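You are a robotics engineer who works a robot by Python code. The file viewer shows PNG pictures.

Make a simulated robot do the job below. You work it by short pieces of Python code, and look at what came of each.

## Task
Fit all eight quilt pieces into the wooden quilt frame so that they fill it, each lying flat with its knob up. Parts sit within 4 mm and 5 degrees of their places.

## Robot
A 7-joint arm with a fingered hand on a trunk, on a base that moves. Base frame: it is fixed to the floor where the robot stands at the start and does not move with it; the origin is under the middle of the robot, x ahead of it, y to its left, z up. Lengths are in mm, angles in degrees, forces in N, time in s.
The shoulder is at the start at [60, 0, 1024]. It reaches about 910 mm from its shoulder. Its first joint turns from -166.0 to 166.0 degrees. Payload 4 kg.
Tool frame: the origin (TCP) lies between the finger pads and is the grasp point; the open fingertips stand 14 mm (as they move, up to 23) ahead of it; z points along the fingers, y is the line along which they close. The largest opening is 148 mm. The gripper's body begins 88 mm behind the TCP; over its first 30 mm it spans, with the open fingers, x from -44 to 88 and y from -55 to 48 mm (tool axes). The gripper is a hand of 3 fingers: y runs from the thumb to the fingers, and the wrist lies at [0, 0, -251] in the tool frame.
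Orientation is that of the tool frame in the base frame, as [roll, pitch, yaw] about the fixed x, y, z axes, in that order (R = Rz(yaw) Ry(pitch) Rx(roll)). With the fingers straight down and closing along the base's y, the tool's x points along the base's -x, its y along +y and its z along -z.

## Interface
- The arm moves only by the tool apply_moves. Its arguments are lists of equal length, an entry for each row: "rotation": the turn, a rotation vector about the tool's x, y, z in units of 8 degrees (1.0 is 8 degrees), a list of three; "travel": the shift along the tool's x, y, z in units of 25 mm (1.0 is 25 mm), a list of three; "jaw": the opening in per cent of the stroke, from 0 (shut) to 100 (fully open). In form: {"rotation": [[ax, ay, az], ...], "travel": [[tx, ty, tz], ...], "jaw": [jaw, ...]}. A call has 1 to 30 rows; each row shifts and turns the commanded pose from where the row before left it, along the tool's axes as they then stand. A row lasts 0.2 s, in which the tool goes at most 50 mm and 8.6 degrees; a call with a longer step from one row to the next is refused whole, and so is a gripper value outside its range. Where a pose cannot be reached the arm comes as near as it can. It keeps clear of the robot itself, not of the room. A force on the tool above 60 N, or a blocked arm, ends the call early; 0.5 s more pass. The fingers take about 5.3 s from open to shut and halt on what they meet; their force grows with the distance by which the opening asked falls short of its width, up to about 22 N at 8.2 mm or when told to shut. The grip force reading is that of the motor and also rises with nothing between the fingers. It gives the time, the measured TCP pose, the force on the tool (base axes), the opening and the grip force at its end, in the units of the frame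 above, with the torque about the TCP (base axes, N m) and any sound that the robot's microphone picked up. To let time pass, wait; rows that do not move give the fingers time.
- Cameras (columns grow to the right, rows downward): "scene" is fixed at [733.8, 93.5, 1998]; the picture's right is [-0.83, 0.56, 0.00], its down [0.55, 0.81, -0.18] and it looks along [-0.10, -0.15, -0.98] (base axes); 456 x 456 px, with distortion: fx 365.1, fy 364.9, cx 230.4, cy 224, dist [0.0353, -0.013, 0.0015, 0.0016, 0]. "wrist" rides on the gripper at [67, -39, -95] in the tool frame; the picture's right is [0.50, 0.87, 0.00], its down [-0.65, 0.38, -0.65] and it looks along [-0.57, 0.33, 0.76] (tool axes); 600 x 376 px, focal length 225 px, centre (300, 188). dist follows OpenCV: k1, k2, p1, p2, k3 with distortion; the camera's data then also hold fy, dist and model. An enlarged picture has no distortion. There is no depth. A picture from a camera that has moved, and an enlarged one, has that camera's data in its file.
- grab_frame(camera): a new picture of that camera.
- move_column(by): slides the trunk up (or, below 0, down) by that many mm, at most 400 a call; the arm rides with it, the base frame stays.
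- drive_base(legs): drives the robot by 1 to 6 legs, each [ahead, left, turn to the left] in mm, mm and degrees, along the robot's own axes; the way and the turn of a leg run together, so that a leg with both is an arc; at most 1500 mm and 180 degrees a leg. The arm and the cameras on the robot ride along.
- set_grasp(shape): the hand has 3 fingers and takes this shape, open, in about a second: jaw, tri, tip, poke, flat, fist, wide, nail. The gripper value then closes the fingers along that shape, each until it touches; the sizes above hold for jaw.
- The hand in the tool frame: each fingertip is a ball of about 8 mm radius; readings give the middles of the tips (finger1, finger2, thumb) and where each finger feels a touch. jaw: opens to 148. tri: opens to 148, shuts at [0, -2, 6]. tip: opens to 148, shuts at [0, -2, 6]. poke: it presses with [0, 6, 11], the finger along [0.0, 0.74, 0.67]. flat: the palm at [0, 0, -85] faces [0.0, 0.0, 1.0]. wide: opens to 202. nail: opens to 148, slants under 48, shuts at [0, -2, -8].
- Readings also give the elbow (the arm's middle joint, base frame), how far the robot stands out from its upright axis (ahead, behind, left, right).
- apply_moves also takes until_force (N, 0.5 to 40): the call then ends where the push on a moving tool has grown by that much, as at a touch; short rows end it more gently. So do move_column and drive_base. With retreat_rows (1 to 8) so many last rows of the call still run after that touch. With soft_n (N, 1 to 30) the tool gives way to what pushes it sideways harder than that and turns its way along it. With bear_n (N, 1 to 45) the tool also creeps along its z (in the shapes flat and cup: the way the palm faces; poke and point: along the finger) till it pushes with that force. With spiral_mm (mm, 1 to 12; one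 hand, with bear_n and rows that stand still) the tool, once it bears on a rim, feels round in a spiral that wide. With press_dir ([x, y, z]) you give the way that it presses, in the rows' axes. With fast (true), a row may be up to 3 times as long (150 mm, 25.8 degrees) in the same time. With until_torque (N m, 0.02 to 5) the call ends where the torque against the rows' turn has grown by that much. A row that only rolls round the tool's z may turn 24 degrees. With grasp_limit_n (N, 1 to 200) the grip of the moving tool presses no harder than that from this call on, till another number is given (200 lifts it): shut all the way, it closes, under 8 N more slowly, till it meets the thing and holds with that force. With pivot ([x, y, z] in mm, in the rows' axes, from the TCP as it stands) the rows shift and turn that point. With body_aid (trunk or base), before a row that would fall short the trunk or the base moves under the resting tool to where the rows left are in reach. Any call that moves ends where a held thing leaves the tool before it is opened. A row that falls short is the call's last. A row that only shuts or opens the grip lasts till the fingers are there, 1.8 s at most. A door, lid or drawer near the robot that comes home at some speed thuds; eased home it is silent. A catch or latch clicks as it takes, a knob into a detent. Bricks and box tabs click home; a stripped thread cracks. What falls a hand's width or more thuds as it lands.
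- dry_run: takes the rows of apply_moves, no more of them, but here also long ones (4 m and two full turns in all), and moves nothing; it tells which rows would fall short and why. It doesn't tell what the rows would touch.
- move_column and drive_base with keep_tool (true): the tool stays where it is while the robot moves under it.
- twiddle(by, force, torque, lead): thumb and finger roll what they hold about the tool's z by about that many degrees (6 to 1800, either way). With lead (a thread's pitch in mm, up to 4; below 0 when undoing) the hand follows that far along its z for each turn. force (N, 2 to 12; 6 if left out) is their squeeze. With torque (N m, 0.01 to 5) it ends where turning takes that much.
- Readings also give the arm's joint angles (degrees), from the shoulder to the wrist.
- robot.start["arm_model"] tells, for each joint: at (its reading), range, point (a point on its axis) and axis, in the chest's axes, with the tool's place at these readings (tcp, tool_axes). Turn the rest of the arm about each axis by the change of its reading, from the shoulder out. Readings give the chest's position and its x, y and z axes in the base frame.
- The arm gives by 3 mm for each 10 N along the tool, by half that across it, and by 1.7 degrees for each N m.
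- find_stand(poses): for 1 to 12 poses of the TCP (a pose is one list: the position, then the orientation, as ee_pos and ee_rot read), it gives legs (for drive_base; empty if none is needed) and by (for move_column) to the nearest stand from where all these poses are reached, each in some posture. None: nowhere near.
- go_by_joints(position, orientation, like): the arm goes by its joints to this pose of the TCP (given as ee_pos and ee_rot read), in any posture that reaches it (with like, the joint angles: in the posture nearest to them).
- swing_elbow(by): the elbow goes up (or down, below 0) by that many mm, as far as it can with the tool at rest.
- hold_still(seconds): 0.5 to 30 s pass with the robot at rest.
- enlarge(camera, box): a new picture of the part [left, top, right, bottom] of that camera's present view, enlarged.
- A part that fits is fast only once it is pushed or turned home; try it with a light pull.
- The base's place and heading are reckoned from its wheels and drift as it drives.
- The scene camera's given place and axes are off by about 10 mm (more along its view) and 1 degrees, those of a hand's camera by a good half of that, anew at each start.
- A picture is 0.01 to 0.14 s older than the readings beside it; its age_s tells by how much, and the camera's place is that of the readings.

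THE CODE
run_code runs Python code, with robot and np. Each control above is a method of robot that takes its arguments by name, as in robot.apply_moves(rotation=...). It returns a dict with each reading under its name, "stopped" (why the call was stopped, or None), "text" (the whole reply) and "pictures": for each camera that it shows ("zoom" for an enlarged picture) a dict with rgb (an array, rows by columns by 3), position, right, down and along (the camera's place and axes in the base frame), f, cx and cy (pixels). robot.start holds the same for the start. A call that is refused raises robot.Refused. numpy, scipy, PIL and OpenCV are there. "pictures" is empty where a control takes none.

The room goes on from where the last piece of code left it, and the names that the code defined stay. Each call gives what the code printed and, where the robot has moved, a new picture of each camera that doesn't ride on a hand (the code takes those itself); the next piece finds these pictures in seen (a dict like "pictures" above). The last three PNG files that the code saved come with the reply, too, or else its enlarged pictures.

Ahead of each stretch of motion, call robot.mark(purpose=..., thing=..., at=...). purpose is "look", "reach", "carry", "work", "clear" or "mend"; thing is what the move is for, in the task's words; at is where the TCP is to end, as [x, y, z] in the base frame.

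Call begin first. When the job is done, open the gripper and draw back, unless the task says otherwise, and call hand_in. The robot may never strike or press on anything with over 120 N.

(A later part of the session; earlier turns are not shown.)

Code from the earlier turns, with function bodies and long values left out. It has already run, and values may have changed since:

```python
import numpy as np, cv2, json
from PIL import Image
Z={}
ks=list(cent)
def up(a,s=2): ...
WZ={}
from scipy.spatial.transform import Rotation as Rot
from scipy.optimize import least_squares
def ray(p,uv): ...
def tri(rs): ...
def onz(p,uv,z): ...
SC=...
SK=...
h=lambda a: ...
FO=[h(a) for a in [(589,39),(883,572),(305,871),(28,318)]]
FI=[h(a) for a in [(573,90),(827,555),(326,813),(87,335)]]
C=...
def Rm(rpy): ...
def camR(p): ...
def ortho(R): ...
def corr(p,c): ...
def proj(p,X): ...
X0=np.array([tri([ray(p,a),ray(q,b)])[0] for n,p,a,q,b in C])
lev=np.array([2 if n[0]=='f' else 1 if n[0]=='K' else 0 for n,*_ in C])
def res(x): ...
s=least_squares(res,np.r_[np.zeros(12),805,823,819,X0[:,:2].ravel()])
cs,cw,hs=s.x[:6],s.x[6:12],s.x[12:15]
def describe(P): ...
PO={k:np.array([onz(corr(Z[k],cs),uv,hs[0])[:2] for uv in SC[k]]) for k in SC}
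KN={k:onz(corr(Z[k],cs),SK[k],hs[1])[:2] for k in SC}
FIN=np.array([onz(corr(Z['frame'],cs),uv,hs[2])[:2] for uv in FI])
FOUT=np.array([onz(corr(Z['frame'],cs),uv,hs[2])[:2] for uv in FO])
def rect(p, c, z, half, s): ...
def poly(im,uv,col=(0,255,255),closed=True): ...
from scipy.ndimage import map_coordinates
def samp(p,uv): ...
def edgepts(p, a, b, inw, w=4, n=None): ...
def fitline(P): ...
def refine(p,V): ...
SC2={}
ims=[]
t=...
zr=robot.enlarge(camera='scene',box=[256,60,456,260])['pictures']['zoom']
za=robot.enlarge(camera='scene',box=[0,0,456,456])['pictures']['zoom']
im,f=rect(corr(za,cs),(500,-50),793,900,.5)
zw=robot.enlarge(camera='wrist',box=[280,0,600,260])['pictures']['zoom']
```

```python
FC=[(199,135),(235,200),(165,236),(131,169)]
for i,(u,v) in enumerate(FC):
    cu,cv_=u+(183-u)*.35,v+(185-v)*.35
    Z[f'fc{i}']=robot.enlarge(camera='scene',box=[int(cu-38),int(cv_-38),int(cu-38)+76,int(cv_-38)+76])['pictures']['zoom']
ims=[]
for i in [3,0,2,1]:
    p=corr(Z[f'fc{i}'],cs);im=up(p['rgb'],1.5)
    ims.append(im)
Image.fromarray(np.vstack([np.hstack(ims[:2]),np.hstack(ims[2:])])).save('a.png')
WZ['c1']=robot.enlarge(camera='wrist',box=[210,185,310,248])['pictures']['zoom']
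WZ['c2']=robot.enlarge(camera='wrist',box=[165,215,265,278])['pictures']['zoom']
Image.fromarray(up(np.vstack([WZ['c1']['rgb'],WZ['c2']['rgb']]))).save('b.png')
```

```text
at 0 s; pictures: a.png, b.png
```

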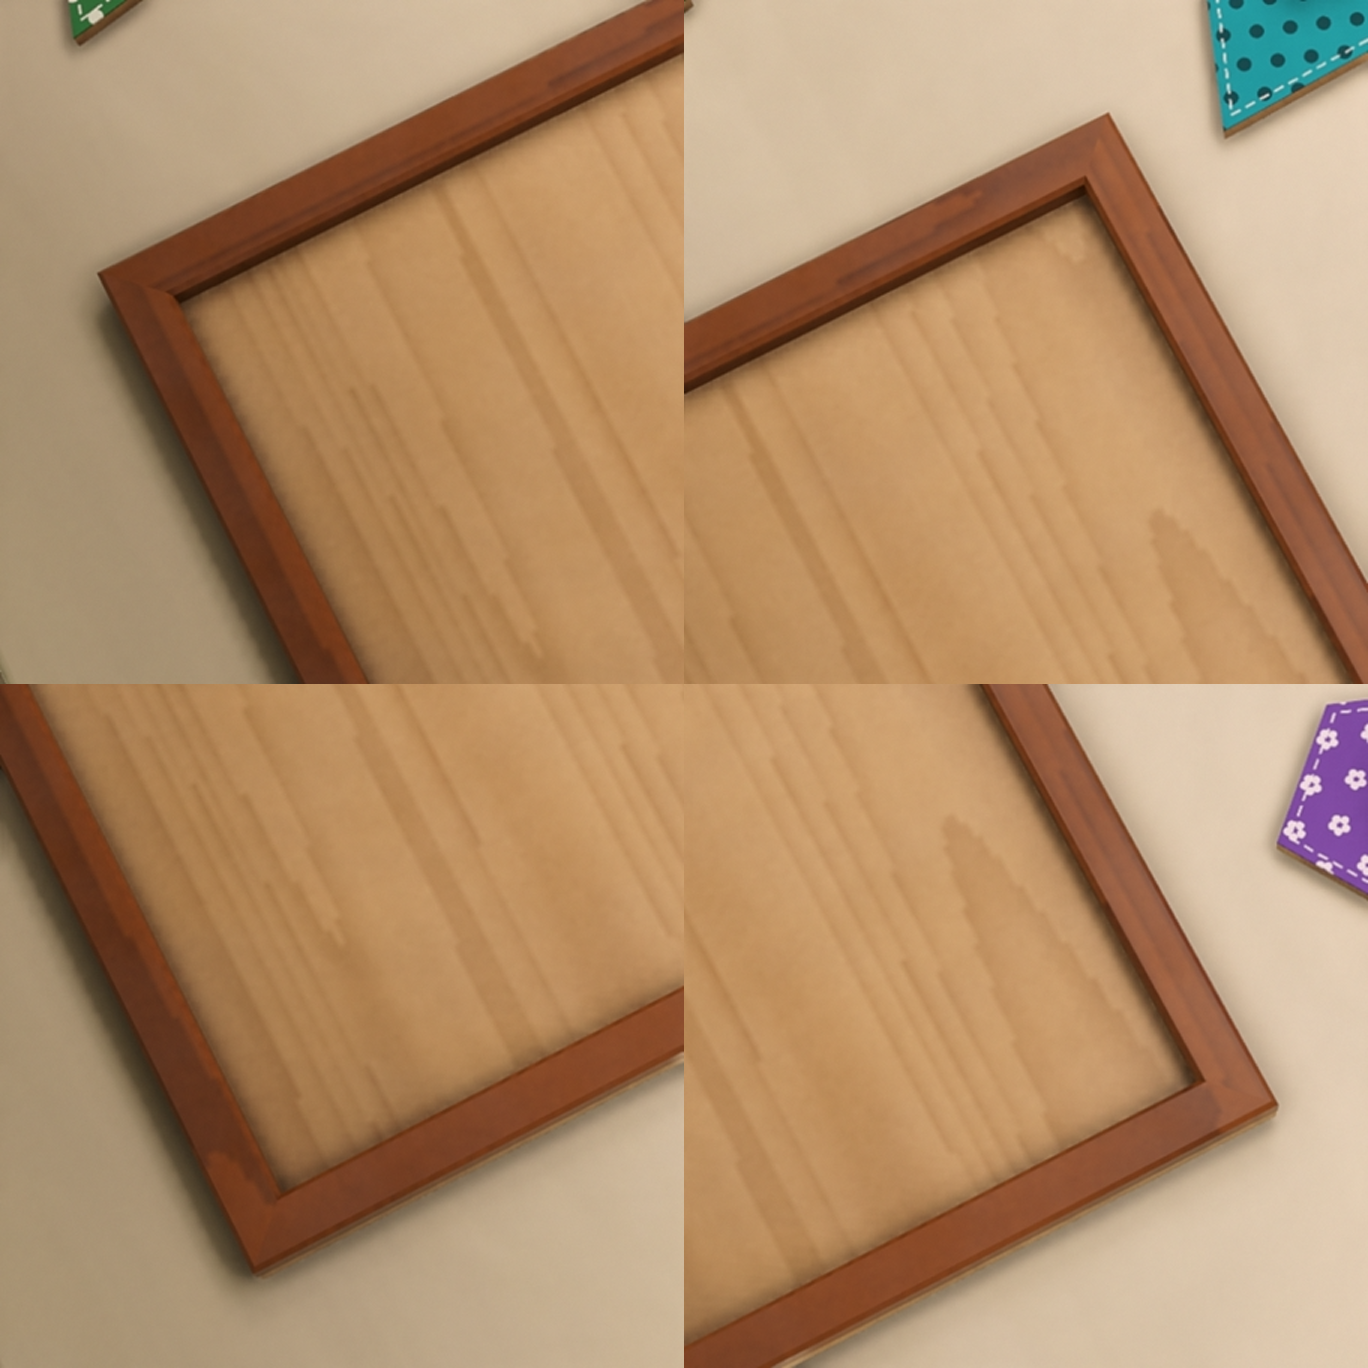

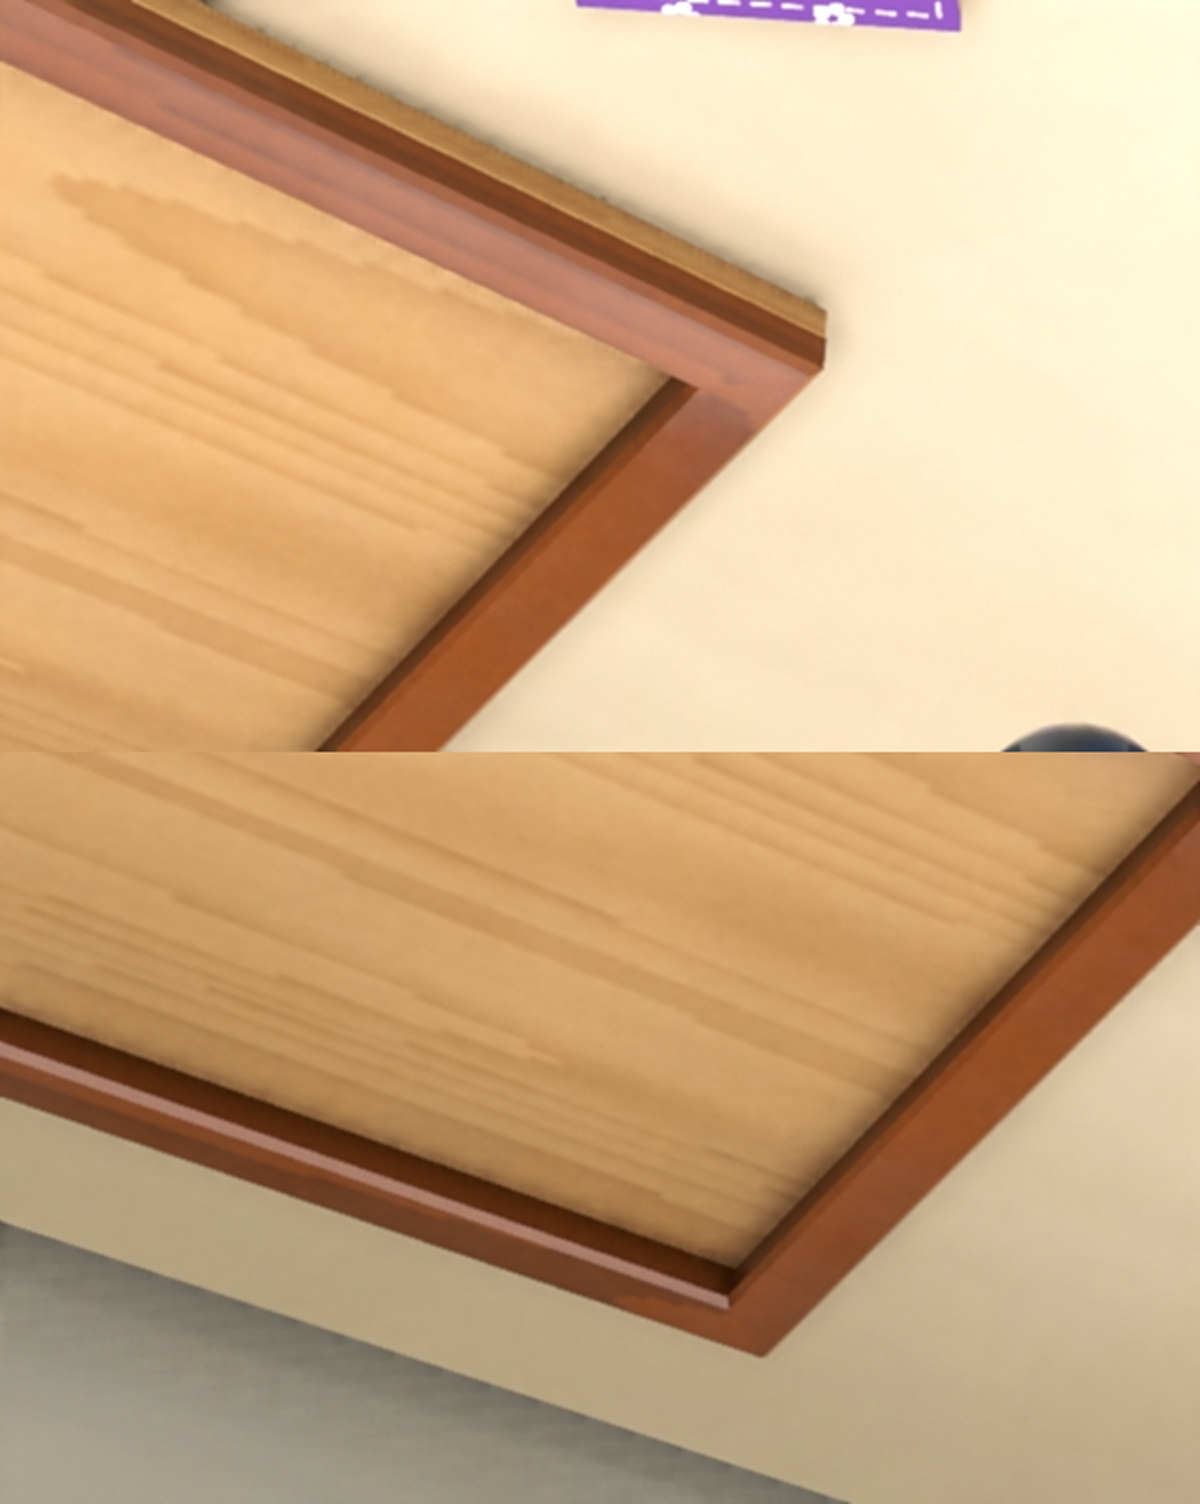

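```python
def zat(p,uv,xy):
    o,d=ray(p,uv);t=(np.array(xy[:2])-o[:2])@d[:2]/(d[:2]@d[:2]);return o[2]+t*d[2]
p=corr(WZ['c1'],cw);T=onz(p,h((823,370)),hs[2]);print(T,zat(p,h((825,339)),T),zat(p,h((827,310)),T))
zf=zat(p,h((825,339)),T)
p=corr(WZ['c2'],cw);T=onz(p,h((738,1268-752)),zf);print(T,zat(p,h((730,1297-752)),T),onz(p,h((727,1310-752)),hs[2]),onz(p,h((764,1357-752)),hs[2]))
p=corr(WZ['far'],cw);T=onz(p,h((740,223)),hs[0]);print(T,zat(p,h((737,207)),T))
T=onz(p,h((190,308)),hs[0]);print(T,zat(p,h((188,292)),T))
p=corr(WZ['purple'],cw);T=onz(p,(389,457-376),hs[0]);print(T,zat(p,(388,445-376),T))
def cen(P):
    Q=np.roll(P,-1,0);c=P[:,0]*Q[:,1]-P[:,1]*Q[:,0];return ((P+Q)*c[:,None]).sum(0)/3/c.sum()
for k in PO: print(k,KN[k]-cen(PO[k]))
f15=lambda u,v,i:(((u-(684 if i in(0,1) else 0))+.5)/1.5-.5,((v-(684 if i in(1,2) else 0))+.5)/1.5-.5)
o=[(1109,113),(1277,1104),(254,1270),(98,273)]
FOUT=np.array([onz(corr(Z[f'fc{i}'],cs),f15(*o[i],i),hs[2])[:2] for i in range(4)]);print(FOUT,describe(FOUT))
o=[(1085,184),(1197,1080),(281,1193),(178,299)]
FIN=np.array([onz(corr(Z[f'fc{i}'],cs),f15(*o[i],i),hs[2]-2.5)[:2] for i in range(4)]);print(FIN,describe(FIN))
```

```text
[ 538.61 -130.31  813.93] 804.4797330389044 795.4290371813684
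[ 821.81 -183.83  804.48] 813.5563319939424 [ 828.   -182.57  813.93] [ 846.56 -165.7   813.93]
[488.99 219.47 801.17] 794.232997943474
[637.33  72.31 801.17] 793.869245694059
[ 348.   -209.11  801.17] 792.1261512636311
green [-0.29  0.41]
orange [-0.45  0.02]
teal [0.03 0.76]
purple [0.28 0.57]
yellow [-0.06  0.16]
pink [-0.22  0.51]
red [0.2  0.69]
blue [0.52 1.25]
[[ 503.2  -438.43]
 [ 538.56 -130.46]
 [ 845.66 -166.26]
 [ 811.42 -473.32]] (array([309.99, 309.19, 308.96, 310.19]), array([89.91, 89.9 , 90.28, 89.91]), np.float64(-95840.37277056758))
[[ 526.68 -420.25]
 [ 557.69 -155.55]
 [ 822.33 -185.35]
 [ 791.69 -448.2 ]] (array([266.5 , 266.31, 264.63, 266.49]), array([89.34, 90.26, 89.78, 90.63]), np.float64(-70743.62943597444))
at 0 s; pictures: none, as the robot has not moved
```

```python
def R2(a): a=np.radians(a);return np.array([[np.cos(a),-np.sin(a)],[np.sin(a),np.cos(a)]])
SH={k:PO[k]-cen(PO[k]) for k in PO}   # outline about the knob, as it lies now (angle 0)
# sides clockwise seen from above: 0:+x, 1:-y, 2:-x, 3:+y
SN=[np.array(a,float) for a in [(1,0),(0,-1),(-1,0),(0,1)]]
BND=[('green',0,0),('yellow',0,0),('yellow',1,1),('teal',3,1),('orange',1,1),('orange',2,2),('blue',2,2),('purple',0,2),('pink',3,2),('pink',0,3),('green',3,3)]
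def edge(P,i): return P[i],P[(i+1)%len(P)]
def nout(P,i):
    a,b=edge(P,i);t=(b-a)/np.linalg.norm(b-a);return np.array([-t[1],t[0]])
L0={};run={0:0,1:0,2:0,3:0};Hh=132.7
for k,i,sd in BND:
    n=nout(SH[k],i);a=np.degrees(np.arctan2(SN[sd][1],SN[sd][0])-np.arctan2(n[1],n[0]))
    t=np.array([SN[sd][1],-SN[sd][0]]);st=SN[sd]*Hh-t*Hh+t*run[sd]
    A,B=edge(SH[k],i);run[sd]+=np.linalg.norm(B-A)+1.2
    L0.setdefault(k,np.r_[st-R2(a)@A,a])
place=lambda P,q:P@R2(q[2]).T+q[:2]
COL={'green':(40,140,60),'orange':(240,130,30),'teal':(30,160,170),'purple':(130,60,170),'yellow':(235,200,50),'pink':(220,130,160),'red':(200,35,40),'blue':(30,60,150)}
def draw(L,s=3):
    im=np.full((300*s,300*s,3),255,np.uint8)
    for k in L:
        P=place(SH[k],L[k]);uv=np.c_[(150-P[:,1])*s,(150-P[:,0])*s]
        cv2.fillPoly(im,[np.round(uv*16).astype(np.int32)],COL[k],cv2.LINE_AA,4)
        for i in range(len(P)):
            m=(uv[i]+uv[(i+1)%len(P)])/2;m=m+(uv.mean(0)-m)/np.linalg.norm(uv.mean(0)-m)*18
            cv2.putText(im,str(i),(int(m[0])-5,int(m[1])+5),0,.6,(0,0,0),2)
    return im
# red: the remaining centroid, best angle by overlap
A={k:-describe(SH[k])[2] for k in SH}
c=-sum(A[k]*L0[k][:2] for k in L0)/A['red']
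def mask(P,s=2):
    m=np.zeros((300*s,300*s),np.uint8);cv2.fillPoly(m,[np.round((P+150)*s).astype(np.int32)],1);return m
M=sum(mask(place(SH[k],L0[k])) for k in L0)>0
ov=[(mask(place(SH['red'],np.r_[c,a]))*M).sum() for a in range(360)]
L0['red']=np.r_[c,np.argmin(ov)];print(min(ov)/4,L0)
Image.fromarray(draw(L0)).save('a.png')
```

```text
37.75 {'green': array([ 68.86,  86.71, 167.14]), 'yellow': array([ 96.6 , -27.38, 164.33]), 'teal': array([ 44.2 , -91.36, -62.85]), 'orange': array([ -58.2 , -101.07, -178.96]), 'blue': array([-88.18, -44.64, 182.96]), 'purple': array([-93.33,  47.71, 297.13]), 'pink': array([-52.2 , 105.26, 259.53]), 'red': array([ -5.71,   3.83, 309.  ])}
at 0 s; pictures: a.png
```

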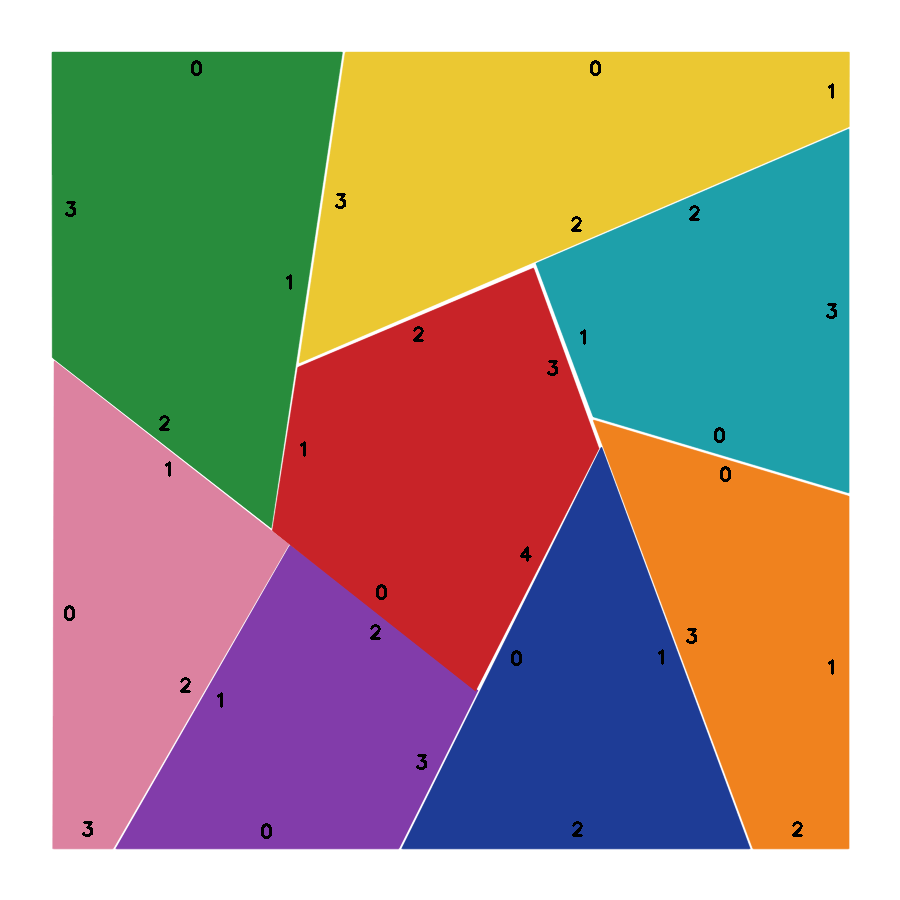

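```python
ADJ=[('green',1,'yellow',3),('green',1,'red',1),('green',2,'pink',1),('yellow',2,'red',2),('yellow',2,'teal',2),('teal',1,'red',3),('teal',0,'orange',0),('orange',3,'blue',1),('orange',3,'red',3),('blue',0,'red',4),('blue',0,'purple',3),('purple',2,'red',0),('purple',1,'pink',2),('pink',1,'red',0)]
def gaps(P,i,Q,j):
    a,b=edge(P,i);c,d=edge(Q,j);L=np.linalg.norm(b-a);t=(b-a)/L;n=nout(P,i)
    sc,sd=(c-a)@t,(d-a)@t;gc,gd=(c-a)@n,(d-a)@n
    lo,hi=max(0,min(sc,sd)),min(L,max(sc,sd))
    return [gc+(gd-gc)*(s_-sc)/(sd-sc) for s_ in(lo,hi)]
def layout(SH,L0):
    def r(x):
        L={k:x[2+3*i:5+3*i] for i,k in enumerate(ks)};P={k:place(SH[k],L[k]) for k in ks};o=[]
        for a,i,b,j in ADJ:o+=[g-x[0] for g in gaps(P[a],i,P[b],j)]
        for k,i,sd in BND:o+=[v@SN[sd]-x[1] for v in edge(P[k],i)]
        return np.array(o)
    s=least_squares(r,np.r_[1,132,np.concatenate([L0[k] for k in ks])])
    print('gap,half',s.x[:2],'rms',s.fun.std(),'sd',(np.sqrt(np.diag(np.linalg.pinv(s.jac.T@s.jac)))*s.fun.std()*1.4)[:2])
    return {k:s.x[2+3*i:5+3*i] for i,k in enumerate(ks)}
LAY=layout(SH,L0)
AM=robot.start['arm_model']
def fk(q):
    R=np.eye(3);t=np.zeros(3);pts=[]
    for a,p,ax,qi in zip(AM['at'],AM['point'],AM['axis'],q):
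        p=np.array(p);pts.append(R@p+t);Ri=Rot.from_rotvec(np.array(ax)/np.linalg.norm(ax)*np.radians(qi-a)).as_matrix()
        t=R@(p-Ri@p)+t;R=R@Ri
    return R@np.array(AM['tcp'])+t,R@np.array(AM['tool_axes']).T,pts
for j4 in [2,10,20,30,40,50]:
    q=np.array(AM['at']);q[3]=j4;pts=fk(q)[2];print(j4,np.linalg.norm(pts[5]-pts[1]))
# chest silhouette from the wrist camera
p=corr(zw,cw)
for zz in [700,750,793,830,860]:
    print(zz,[onz(p,h(uv),zz)[:2].round() for uv in [(660,80),(625,160),(598,250),(592,330),(610,400),(660,457),(740,487)]], 734-520*(2010-zz)/(2010-793))
cur=robot.start
def Rdown(yaw): return Rm([180,0,yaw])
for rr in [620,640,650,658]:
    R0=Rm(cur['ee_rot']);tgt=np.array([60+rr*.94,-rr*.342,830])
    d=robot.dry_run(rotation=[[0,0,0]],travel=[list(R0.T@(tgt-cur['ee_pos'])/25)],jaw=[100]);print(rr,d['text'])
```

```text
gap,half [  1.05 132.64] rms 0.05260364853970352 sd [0.06 0.06]
2 661.2171294906638
10 663.8964841419893
20 662.6990079985973
30 656.4599902094426
40 645.2269712776932
50 629.085551104583
700 [array([ 52., -96.]), array([ 97., -81.]), array([151., -54.]), array([199., -12.]), array([238.,  48.]), array([258., 134.]), array([243., 230.])] 174.26294165981926
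750 [array([  59., -116.]), array([  99., -103.]), array([148., -78.]), array([192., -40.]), array([227.,  14.]), array([245.,  92.]), array([231., 179.])] 195.62695152013146
793 [array([  65., -134.]), array([ 101., -122.]), array([145., -99.]), array([185., -65.]), array([218., -15.]), array([234.,  56.]), array([221., 135.])] 214.0
830 [array([  69., -149.]), array([ 103., -138.]), array([ 143., -117.]), array([180., -85.]), array([209., -40.]), array([224.,  25.]), array([213.,  97.])] 229.80936729663108
860 [array([  73., -161.]), array([ 104., -150.]), array([ 142., -131.]), array([ 175., -102.]), array([203., -60.]), array([216.,  -1.]), array([206.,  66.])] 242.6277732128184
620 every row is in reach
fingertips at the last pose, as now bent (base frame): [[572.0, -172.0, 823.0], [714.0, -172.0, 823.0], [643.0, -295.0, 823.0]]
640 every row is in reach
fingertips at the last pose, as now bent (base frame): [[590.0, -179.0, 823.0], [732.0, -178.0, 823.0], [661.0, -301.0, 823.0]]
650 every row is in reach
fingertips at the last pose, as now bent (base frame): [[600.0, -182.0, 823.0], [742.0, -182.0, 823.0], [671.0, -305.0, 823.0]]
658 every row is in reach
fingertips at the last pose, as now bent (base frame): [[607.0, -185.0, 823.0], [749.0, -185.0, 823.0], [678.0, -308.0, 823.0]]
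at 0 s; pictures: scene
```

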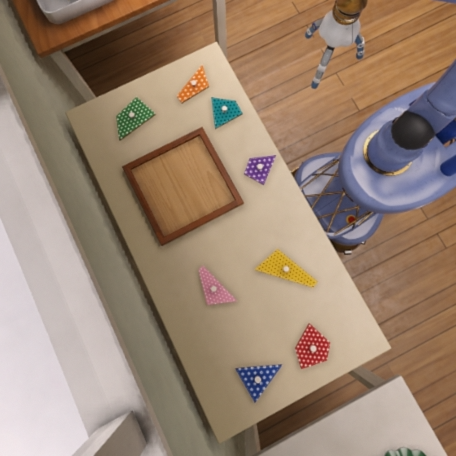

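```python
zt=hs[0]-8
ims=[]
for nm,(u,v) in {'tr':(217,42),'tl':(390,348)}.items():
    Z[nm]=robot.enlarge(camera='scene',box=[u-38,v-38,u+38,v+38])['pictures']['zoom'];ims.append(Z[nm]['rgb'])
Image.fromarray(np.hstack(ims)).save('a.png')
print('foot',onz(corr(zw,cw),h((568,396)),0),onz(corr(zw,cw),h((548,410)),0))
print('base front',[onz(corr(zw,cw),h(uv),zz) for uv in[(350,30),(415,180),(555,265)] for zz in (100,250)])
FCEN=FOUT.mean(0);e=np.roll(FOUT,-1,0)-FOUT;FANG=np.mean((np.degrees(np.arctan2(e[:,1],e[:,0]))+45)%90-45);print(FCEN,FANG)
wrap=lambda a:(a+180)%360-180
TG={k:np.r_[FCEN+R2(FANG+90)@LAY[k][:2],wrap(LAY[k][2]+FANG+90)] for k in ks}
a,b=onz(corr(Z['tr'],cs),(228,228),zt)[:2],onz(corr(Z['tl'],cs),(228,228),zt)[:2]
tv=(b-a)/np.linalg.norm(b-a);tn=np.array([tv[1],-tv[0]]);print(a,b,tn,tn@a)
for nm,v in [('C',-268),('A',240),('B',-48)]:
    S=tn*(tn@a-188.5)+tv*v;print(nm,S-[60,0])
    print('  ',{k:(round(np.linalg.norm(KN[k]-S)),round(np.linalg.norm(TG[k][:2]-S))) for k in ks})
print(TG)
```

```text
foot [432.67 441.49   0.  ] [478.08 427.94   0.  ]
base front [array([ 146.69, -262.17,  100.  ]), array([ 143.23, -268.24,  250.  ]), array([251.68, -81.95, 100.  ]), array([ 234.22, -112.07,  250.  ]), array([238.53, 191.92, 100.  ]), array([222.82, 125.28, 250.  ])]
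[ 674.71 -302.12] -6.505241945498339
[ 270.22 -694.2 ] [424.86 511.3 ] [ 0.99 -0.13] 356.35159460634463
C [  72.39 -287.18]
   {'green': (641, 468), 'orange': (432, 642), 'teal': (315, 638), 'purple': (301, 495), 'yellow': (591, 586), 'pink': (731, 435), 'red': (826, 539), 'blue': (941, 587)}
A [137.02 216.69]
   {'green': (963, 595), 'orange': (845, 820), 'teal': (696, 751), 'purple': (476, 737), 'yellow': (366, 669), 'pink': (608, 668), 'red': (458, 706), 'blue': (640, 797)}
B [100.38 -68.97]
   {'green': (756, 463), 'orange': (593, 679), 'teal': (450, 642), 'purple': (294, 557), 'yellow': (439, 570), 'pink': (632, 487), 'red': (644, 563), 'blue': (785, 638)}
{'green': array([ 596.39, -223.92, -109.34]), 'orange': array([ 768.51, -371.31,  -95.5 ]), 'teal': array([ 770.36, -268.51,   20.63]), 'purple': array([ 616.61, -389.37,   20.64]), 'yellow': array([ 712.7 , -209.26, -112.17]), 'pink': array([ 563.84, -341.88,  -16.79]), 'red': array([ 670.73, -306.47,   32.95]), 'blue': array([ 708.98, -394.72,  -93.53])}
at 0 s; pictures: a.png
```

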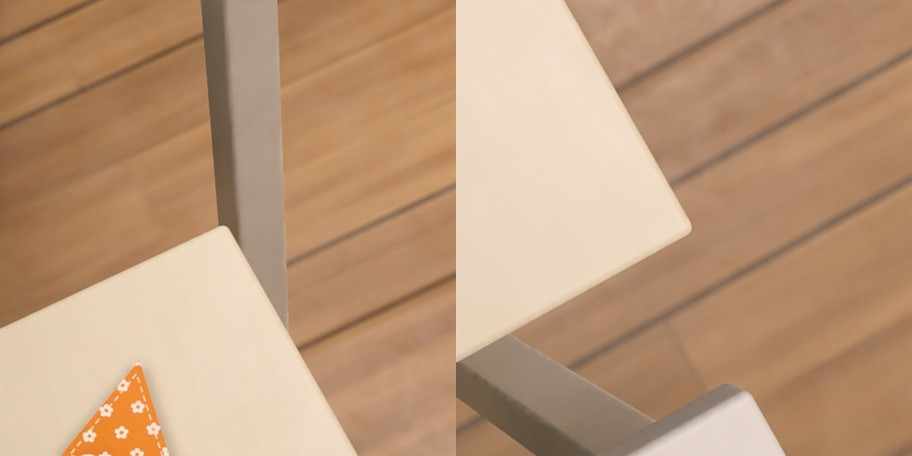

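```python
def show(r):
    print('t',r['time_s'],'pos',r['ee_pos'],'rot',r['ee_rot'],'F',r['wrist_force'],'T',r['ft_torque'],'open',r['opening'],'gf',r['gripper_force'],'stopped',r['stopped']);print('   q',r.get('joint angles'),'tips',r.get('fingertips'),'chest',r.get('chest position'))
robot.mark(purpose='reach',thing='green quilt piece',at=[684,-615,820])
cur=robot.drive_base(legs=[[72,-287,0]])
print(cur['text'])
W1=robot.grab_frame(camera='wrist')['pictures']['wrist']
im=up(W1['rgb']);p=corr(W1,cw)
for k in ks: poly(im,proj(p,np.c_[PO[k],np.full(len(PO[k]),hs[0])])*2+.5)
poly(im,proj(p,np.c_[FOUT,np.full(4,hs[2])])*2+.5)
Image.fromarray(im).save('a.png')
```

```text
time_s: 2.3
ee_pos: [260.3, -553.1, 1131.5]
ee_rot: [180.0, 0.0, -179.7]
wrist_force: [-0.5, -0.3, 0.4]
ft_torque: [0.03, 0.0, -0.03]
opening: 148.1
gripper_force: 0.2
shape: jaw
fingertips: [[70.9, 41.2, 5.6], [-70.2, 41.3, 6.0], [0.0, -82.2, 6.5]]
joint angles: [-11.2, -24.8, -53.4, 103.6, -19.7, 91.7, -130.1]
elbow: [21.0, -337.5, 1340.4]
trunk travel left (down, up): [-459.0, 131.0]
robot x, y, heading: [73.6, -285.4, 0.3]
stands out: [268.0, 321.0, 314.0, 360.0]
chest position: [71.3, -284.7, 1023.6]
chest axes: [[1.0, 0.0051, -0.0001], [-0.0051, 1.0, 0.0002], [0.0001, -0.0002, 1.0]]
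at 2 s; pictures: scene, a.png
```

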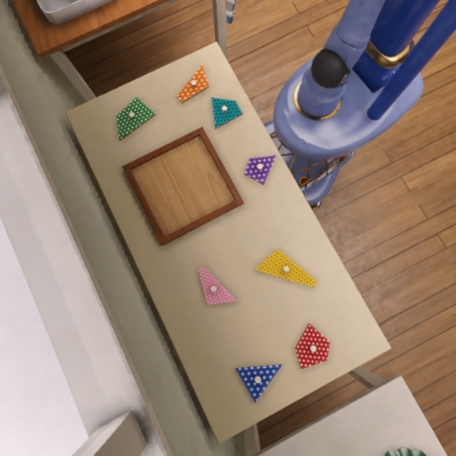

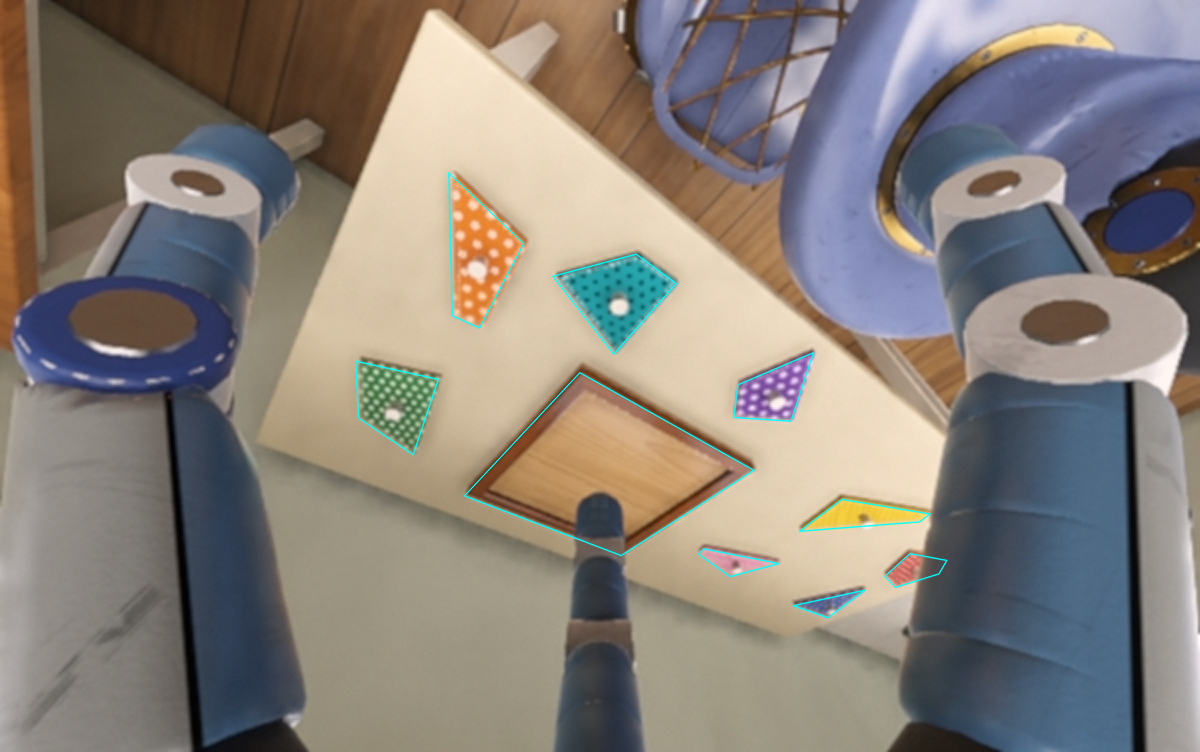

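```python
import time
def stitch(camera,box,nx,ny,base):
    l,t,r_,b=box;tiles=[]
    for j in range(ny):
        for i in range(nx):
            bx=[max(l,int(l+(r_-l)*i/nx)-1),max(t,int(t+(b-t)*j/ny)-1),min(r_,int(l+(r_-l)*(i+1)/nx)+2),min(b,int(t+(b-t)*(j+1)/ny)+2)]
            tiles.append(robot.enlarge(camera=camera,box=bx)['pictures']['zoom'])
    f=np.mean([z['f'] for z in tiles]);H,W=tiles[0]['rgb'].shape[:2]
    x0=min(-z['cx']/z['f'] for z in tiles);x1=max((W-z['cx'])/z['f'] for z in tiles)
    y0=min(-z['cy']/z['f'] for z in tiles);y1=max((H-z['cy'])/z['f'] for z in tiles)
    w_,h_=int((x1-x0)*f),int((y1-y0)*f)
    X,Y=np.meshgrid(x0+(np.arange(w_)+.5)/f,y0+(np.arange(h_)+.5)/f)
    out=np.zeros((h_,w_,3),np.uint8);best=np.full((h_,w_),-1e9)
    for z in tiles:
        u=(X*z['f']+z['cx']-.5).astype(np.float32);v=(Y*z['f']+z['cy']-.5).astype(np.float32)
        m=np.minimum(np.minimum(u,W-1-u),np.minimum(v,H-1-v));s_=m>best
        out[s_]=cv2.remap(z['rgb'],u,v,cv2.INTER_CUBIC,borderMode=cv2.BORDER_REPLICATE)[s_];best=np.maximum(best,m)
    q={k:np.mean([z[k] for z in tiles],0) for k in('position','right','down','along')}
    q.update(rgb=out,f=f,cx=-x0*f-.5,cy=-y0*f-.5,spread=np.std([z['position'] for z in tiles],0));return q
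SHOTS={}
def shot(name):
    q=stitch('wrist',[0,0,600,376],3,3,None);q['state']={k:v for k,v in cur.items() if k!='pictures'};q['stand']=STAND;SHOTS[name]=q;return q
STAND=1
t0=time.time();q=shot('s1');print(time.time()-t0,q['rgb'].shape,q['f'],q['cx'],q['cy'],q['spread'],q['position'],W1['position'])
Image.fromarray(q['rgb']).save('a.png')
def yaw_of(r): return r['ee_rot'][2]
def rows_for(poses,jaws,p0,R0):
    rot,tr=[],[]
    for p,R in poses:
        tr.append([float(v) for v in R0.T@(p-p0)/25]);rot.append([float(v) for v in np.degrees(Rot.from_matrix(R0.T@R).as_rotvec())/8]);p0,R0=p,R
    return dict(rotation=rot,travel=tr,jaw=[float(j) for j in jaws])
from scipy.special import comb
def curve(ctrl,y0,y1,vmax=40,wmax=8,nmin=3,ywin=(0,1)):
    # Bezier path with an eased speed; the yaw turns along the way
    ctrl=np.array(ctrl,float);d=len(ctrl)-1;tt=np.linspace(0,1,400)
    B=np.array([comb(d,i)*tt**i*(1-tt)**(d-i) for i in range(d+1)]).T@ctrl
    sl=np.r_[0,np.cumsum(np.linalg.norm(np.diff(B,axis=0),axis=1))+1e-9];sl/=sl[-1]
    for n in range(nmin,31):
        v=np.minimum(np.minimum(np.arange(1,n+1),np.arange(n,0,-1)),3.);s_=np.r_[0,np.cumsum(v)/v.sum()]
        P=np.stack([np.interp(s_,sl,B[:,i]) for i in range(3)],1);Y=y0+(y1-y0)*np.clip((s_-ywin[0])/(ywin[1]-ywin[0]),0,1)
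        if np.linalg.norm(np.diff(P,axis=0),axis=1).max()<=vmax and np.abs(np.diff(Y)).max()<=wmax:break
    return [(p,Rdown(y)) for p,y in zip(P[1:],Y[1:])]
p0=np.array(cur['ee_pos']);R0=Rm(cur['ee_rot'])
g=np.r_[KN['green'],875]
ps=curve([p0,[g[0]-60,g[1],1000],g],-179.7,-180,nmin=19)
rw=rows_for(ps,np.linspace(96,28,len(ps)),p0,R0)
d=robot.dry_run(**rw);print(len(ps),d['text'])
```

```text
6.979395627975464 (1109, 1771, 3) 664.7222222222222 885.065138409746 554.4671557825855 [0. 0. 0.] [ 191.7 -592.8 1226.3] [ 191.7 -592.8 1226.3]
19 every row is in reach
fingertips at the last pose, as now bent (base frame): [[612.0, -574.0, 870.0], [754.0, -574.0, 870.0], [683.0, -697.0, 870.0]]
at 2 s; pictures: scene, a.png
```

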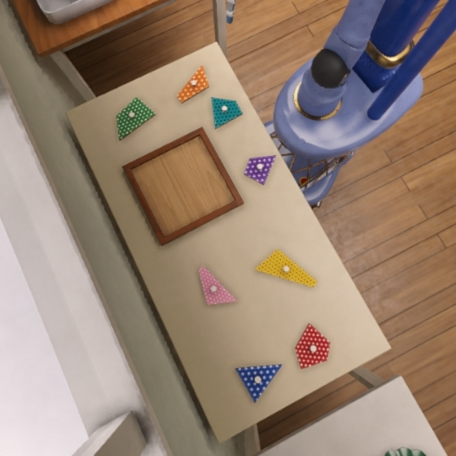

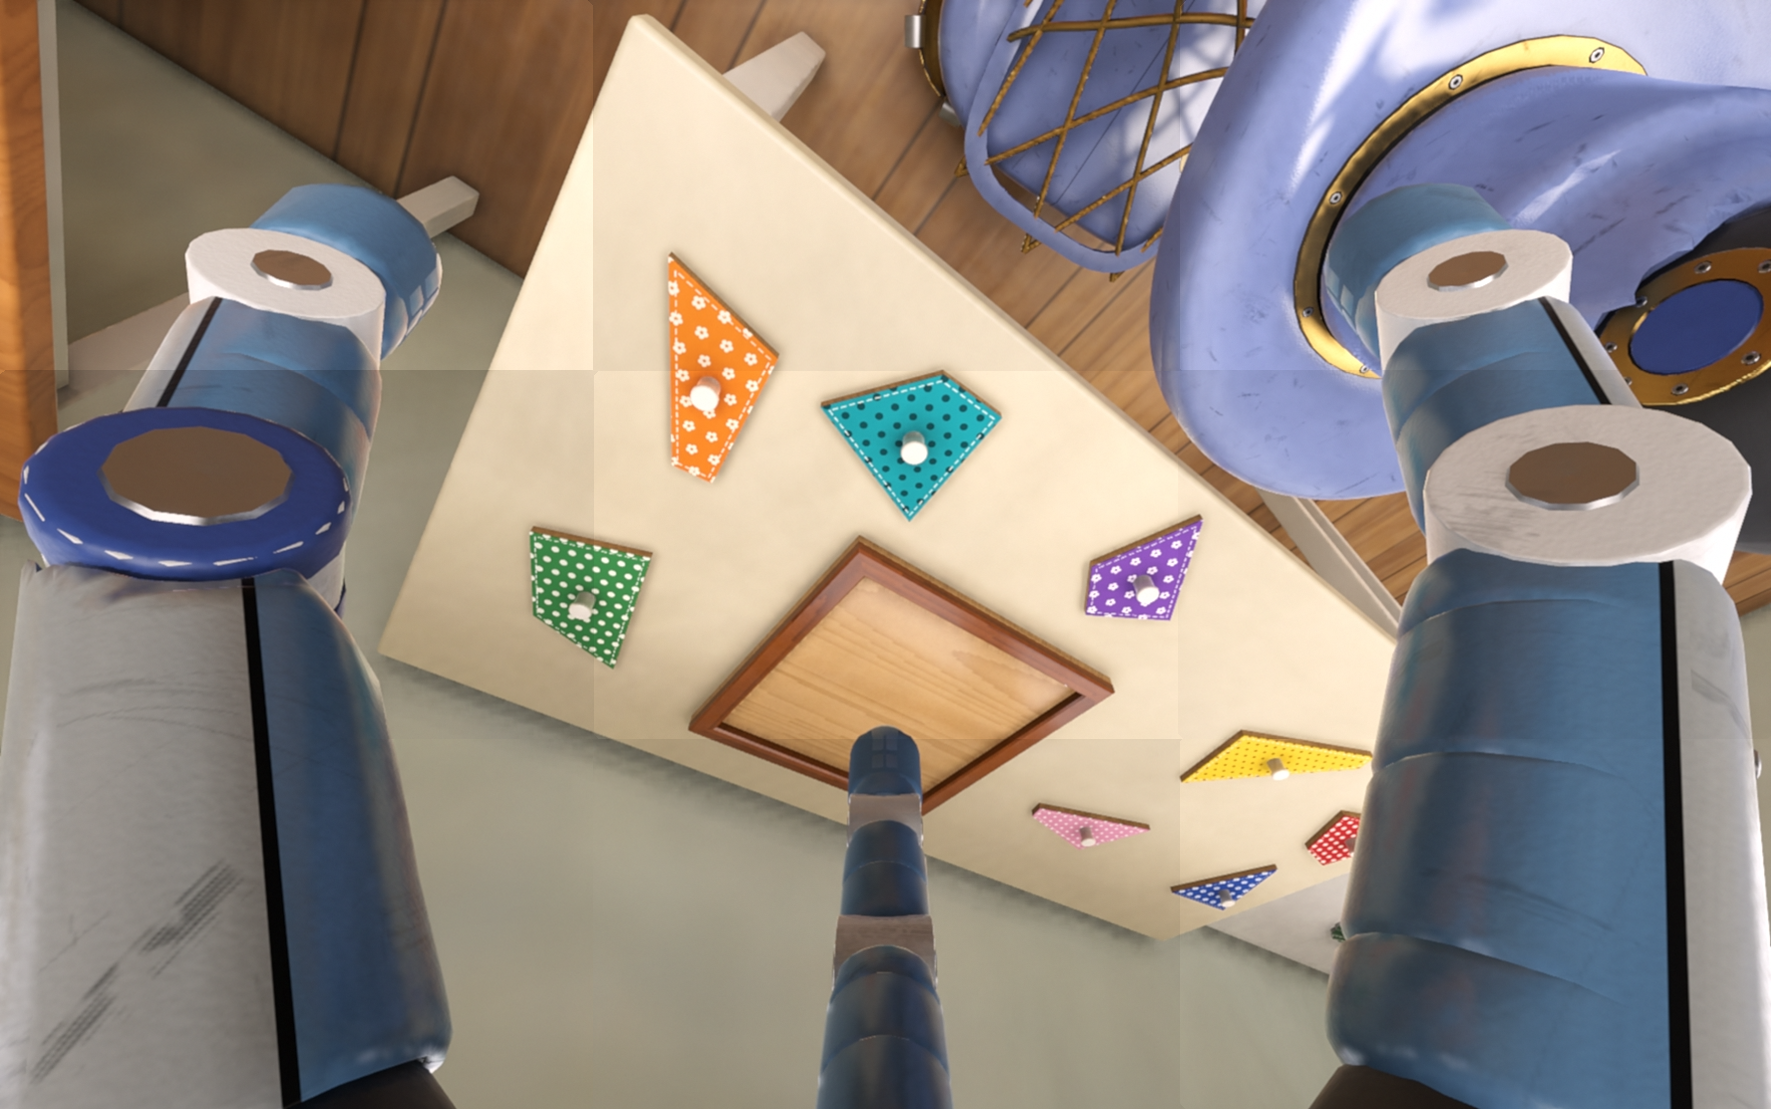

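```python
cur=robot.apply_moves(**rw);show(cur);print(g)
CMD=[g.copy(),-180.0]
q=shot('g_hover')
def overlay(q,c=None):
    im=q['rgb'].copy();p=corr(q,cw if c is None else c)
    def dr(P,z):
        X=np.c_[P,np.full(len(P),z)]
        if ((X-p['position'])@p['along']).min()>20: poly(im,proj(p,X))
    for k in ks: dr(PO[k],hs[0])
    dr(FOUT,hs[2]);return im
Image.fromarray(overlay(q)).save('a.png')
```

```text
t 6.8 pos [683.3, -613.4, 876.0] rot [-180.0, -0.2, 179.8] F [0.3, -0.7, 1.0] T [0.02, 0.03, -0.01] open 41.2 gf 0.0 stopped None
   q [18.3, 68.1, -46.1, 36.4, 42.1, 85.5, -133.2] tips [[23.3, 12.6, 5.8], [-22.1, 11.9, 4.4], [-0.4, -26.6, 4.8]] chest [72.6, -284.3, 1025.0]
[ 683.95 -614.52  875.  ]
at 7 s; pictures: scene, a.png
```

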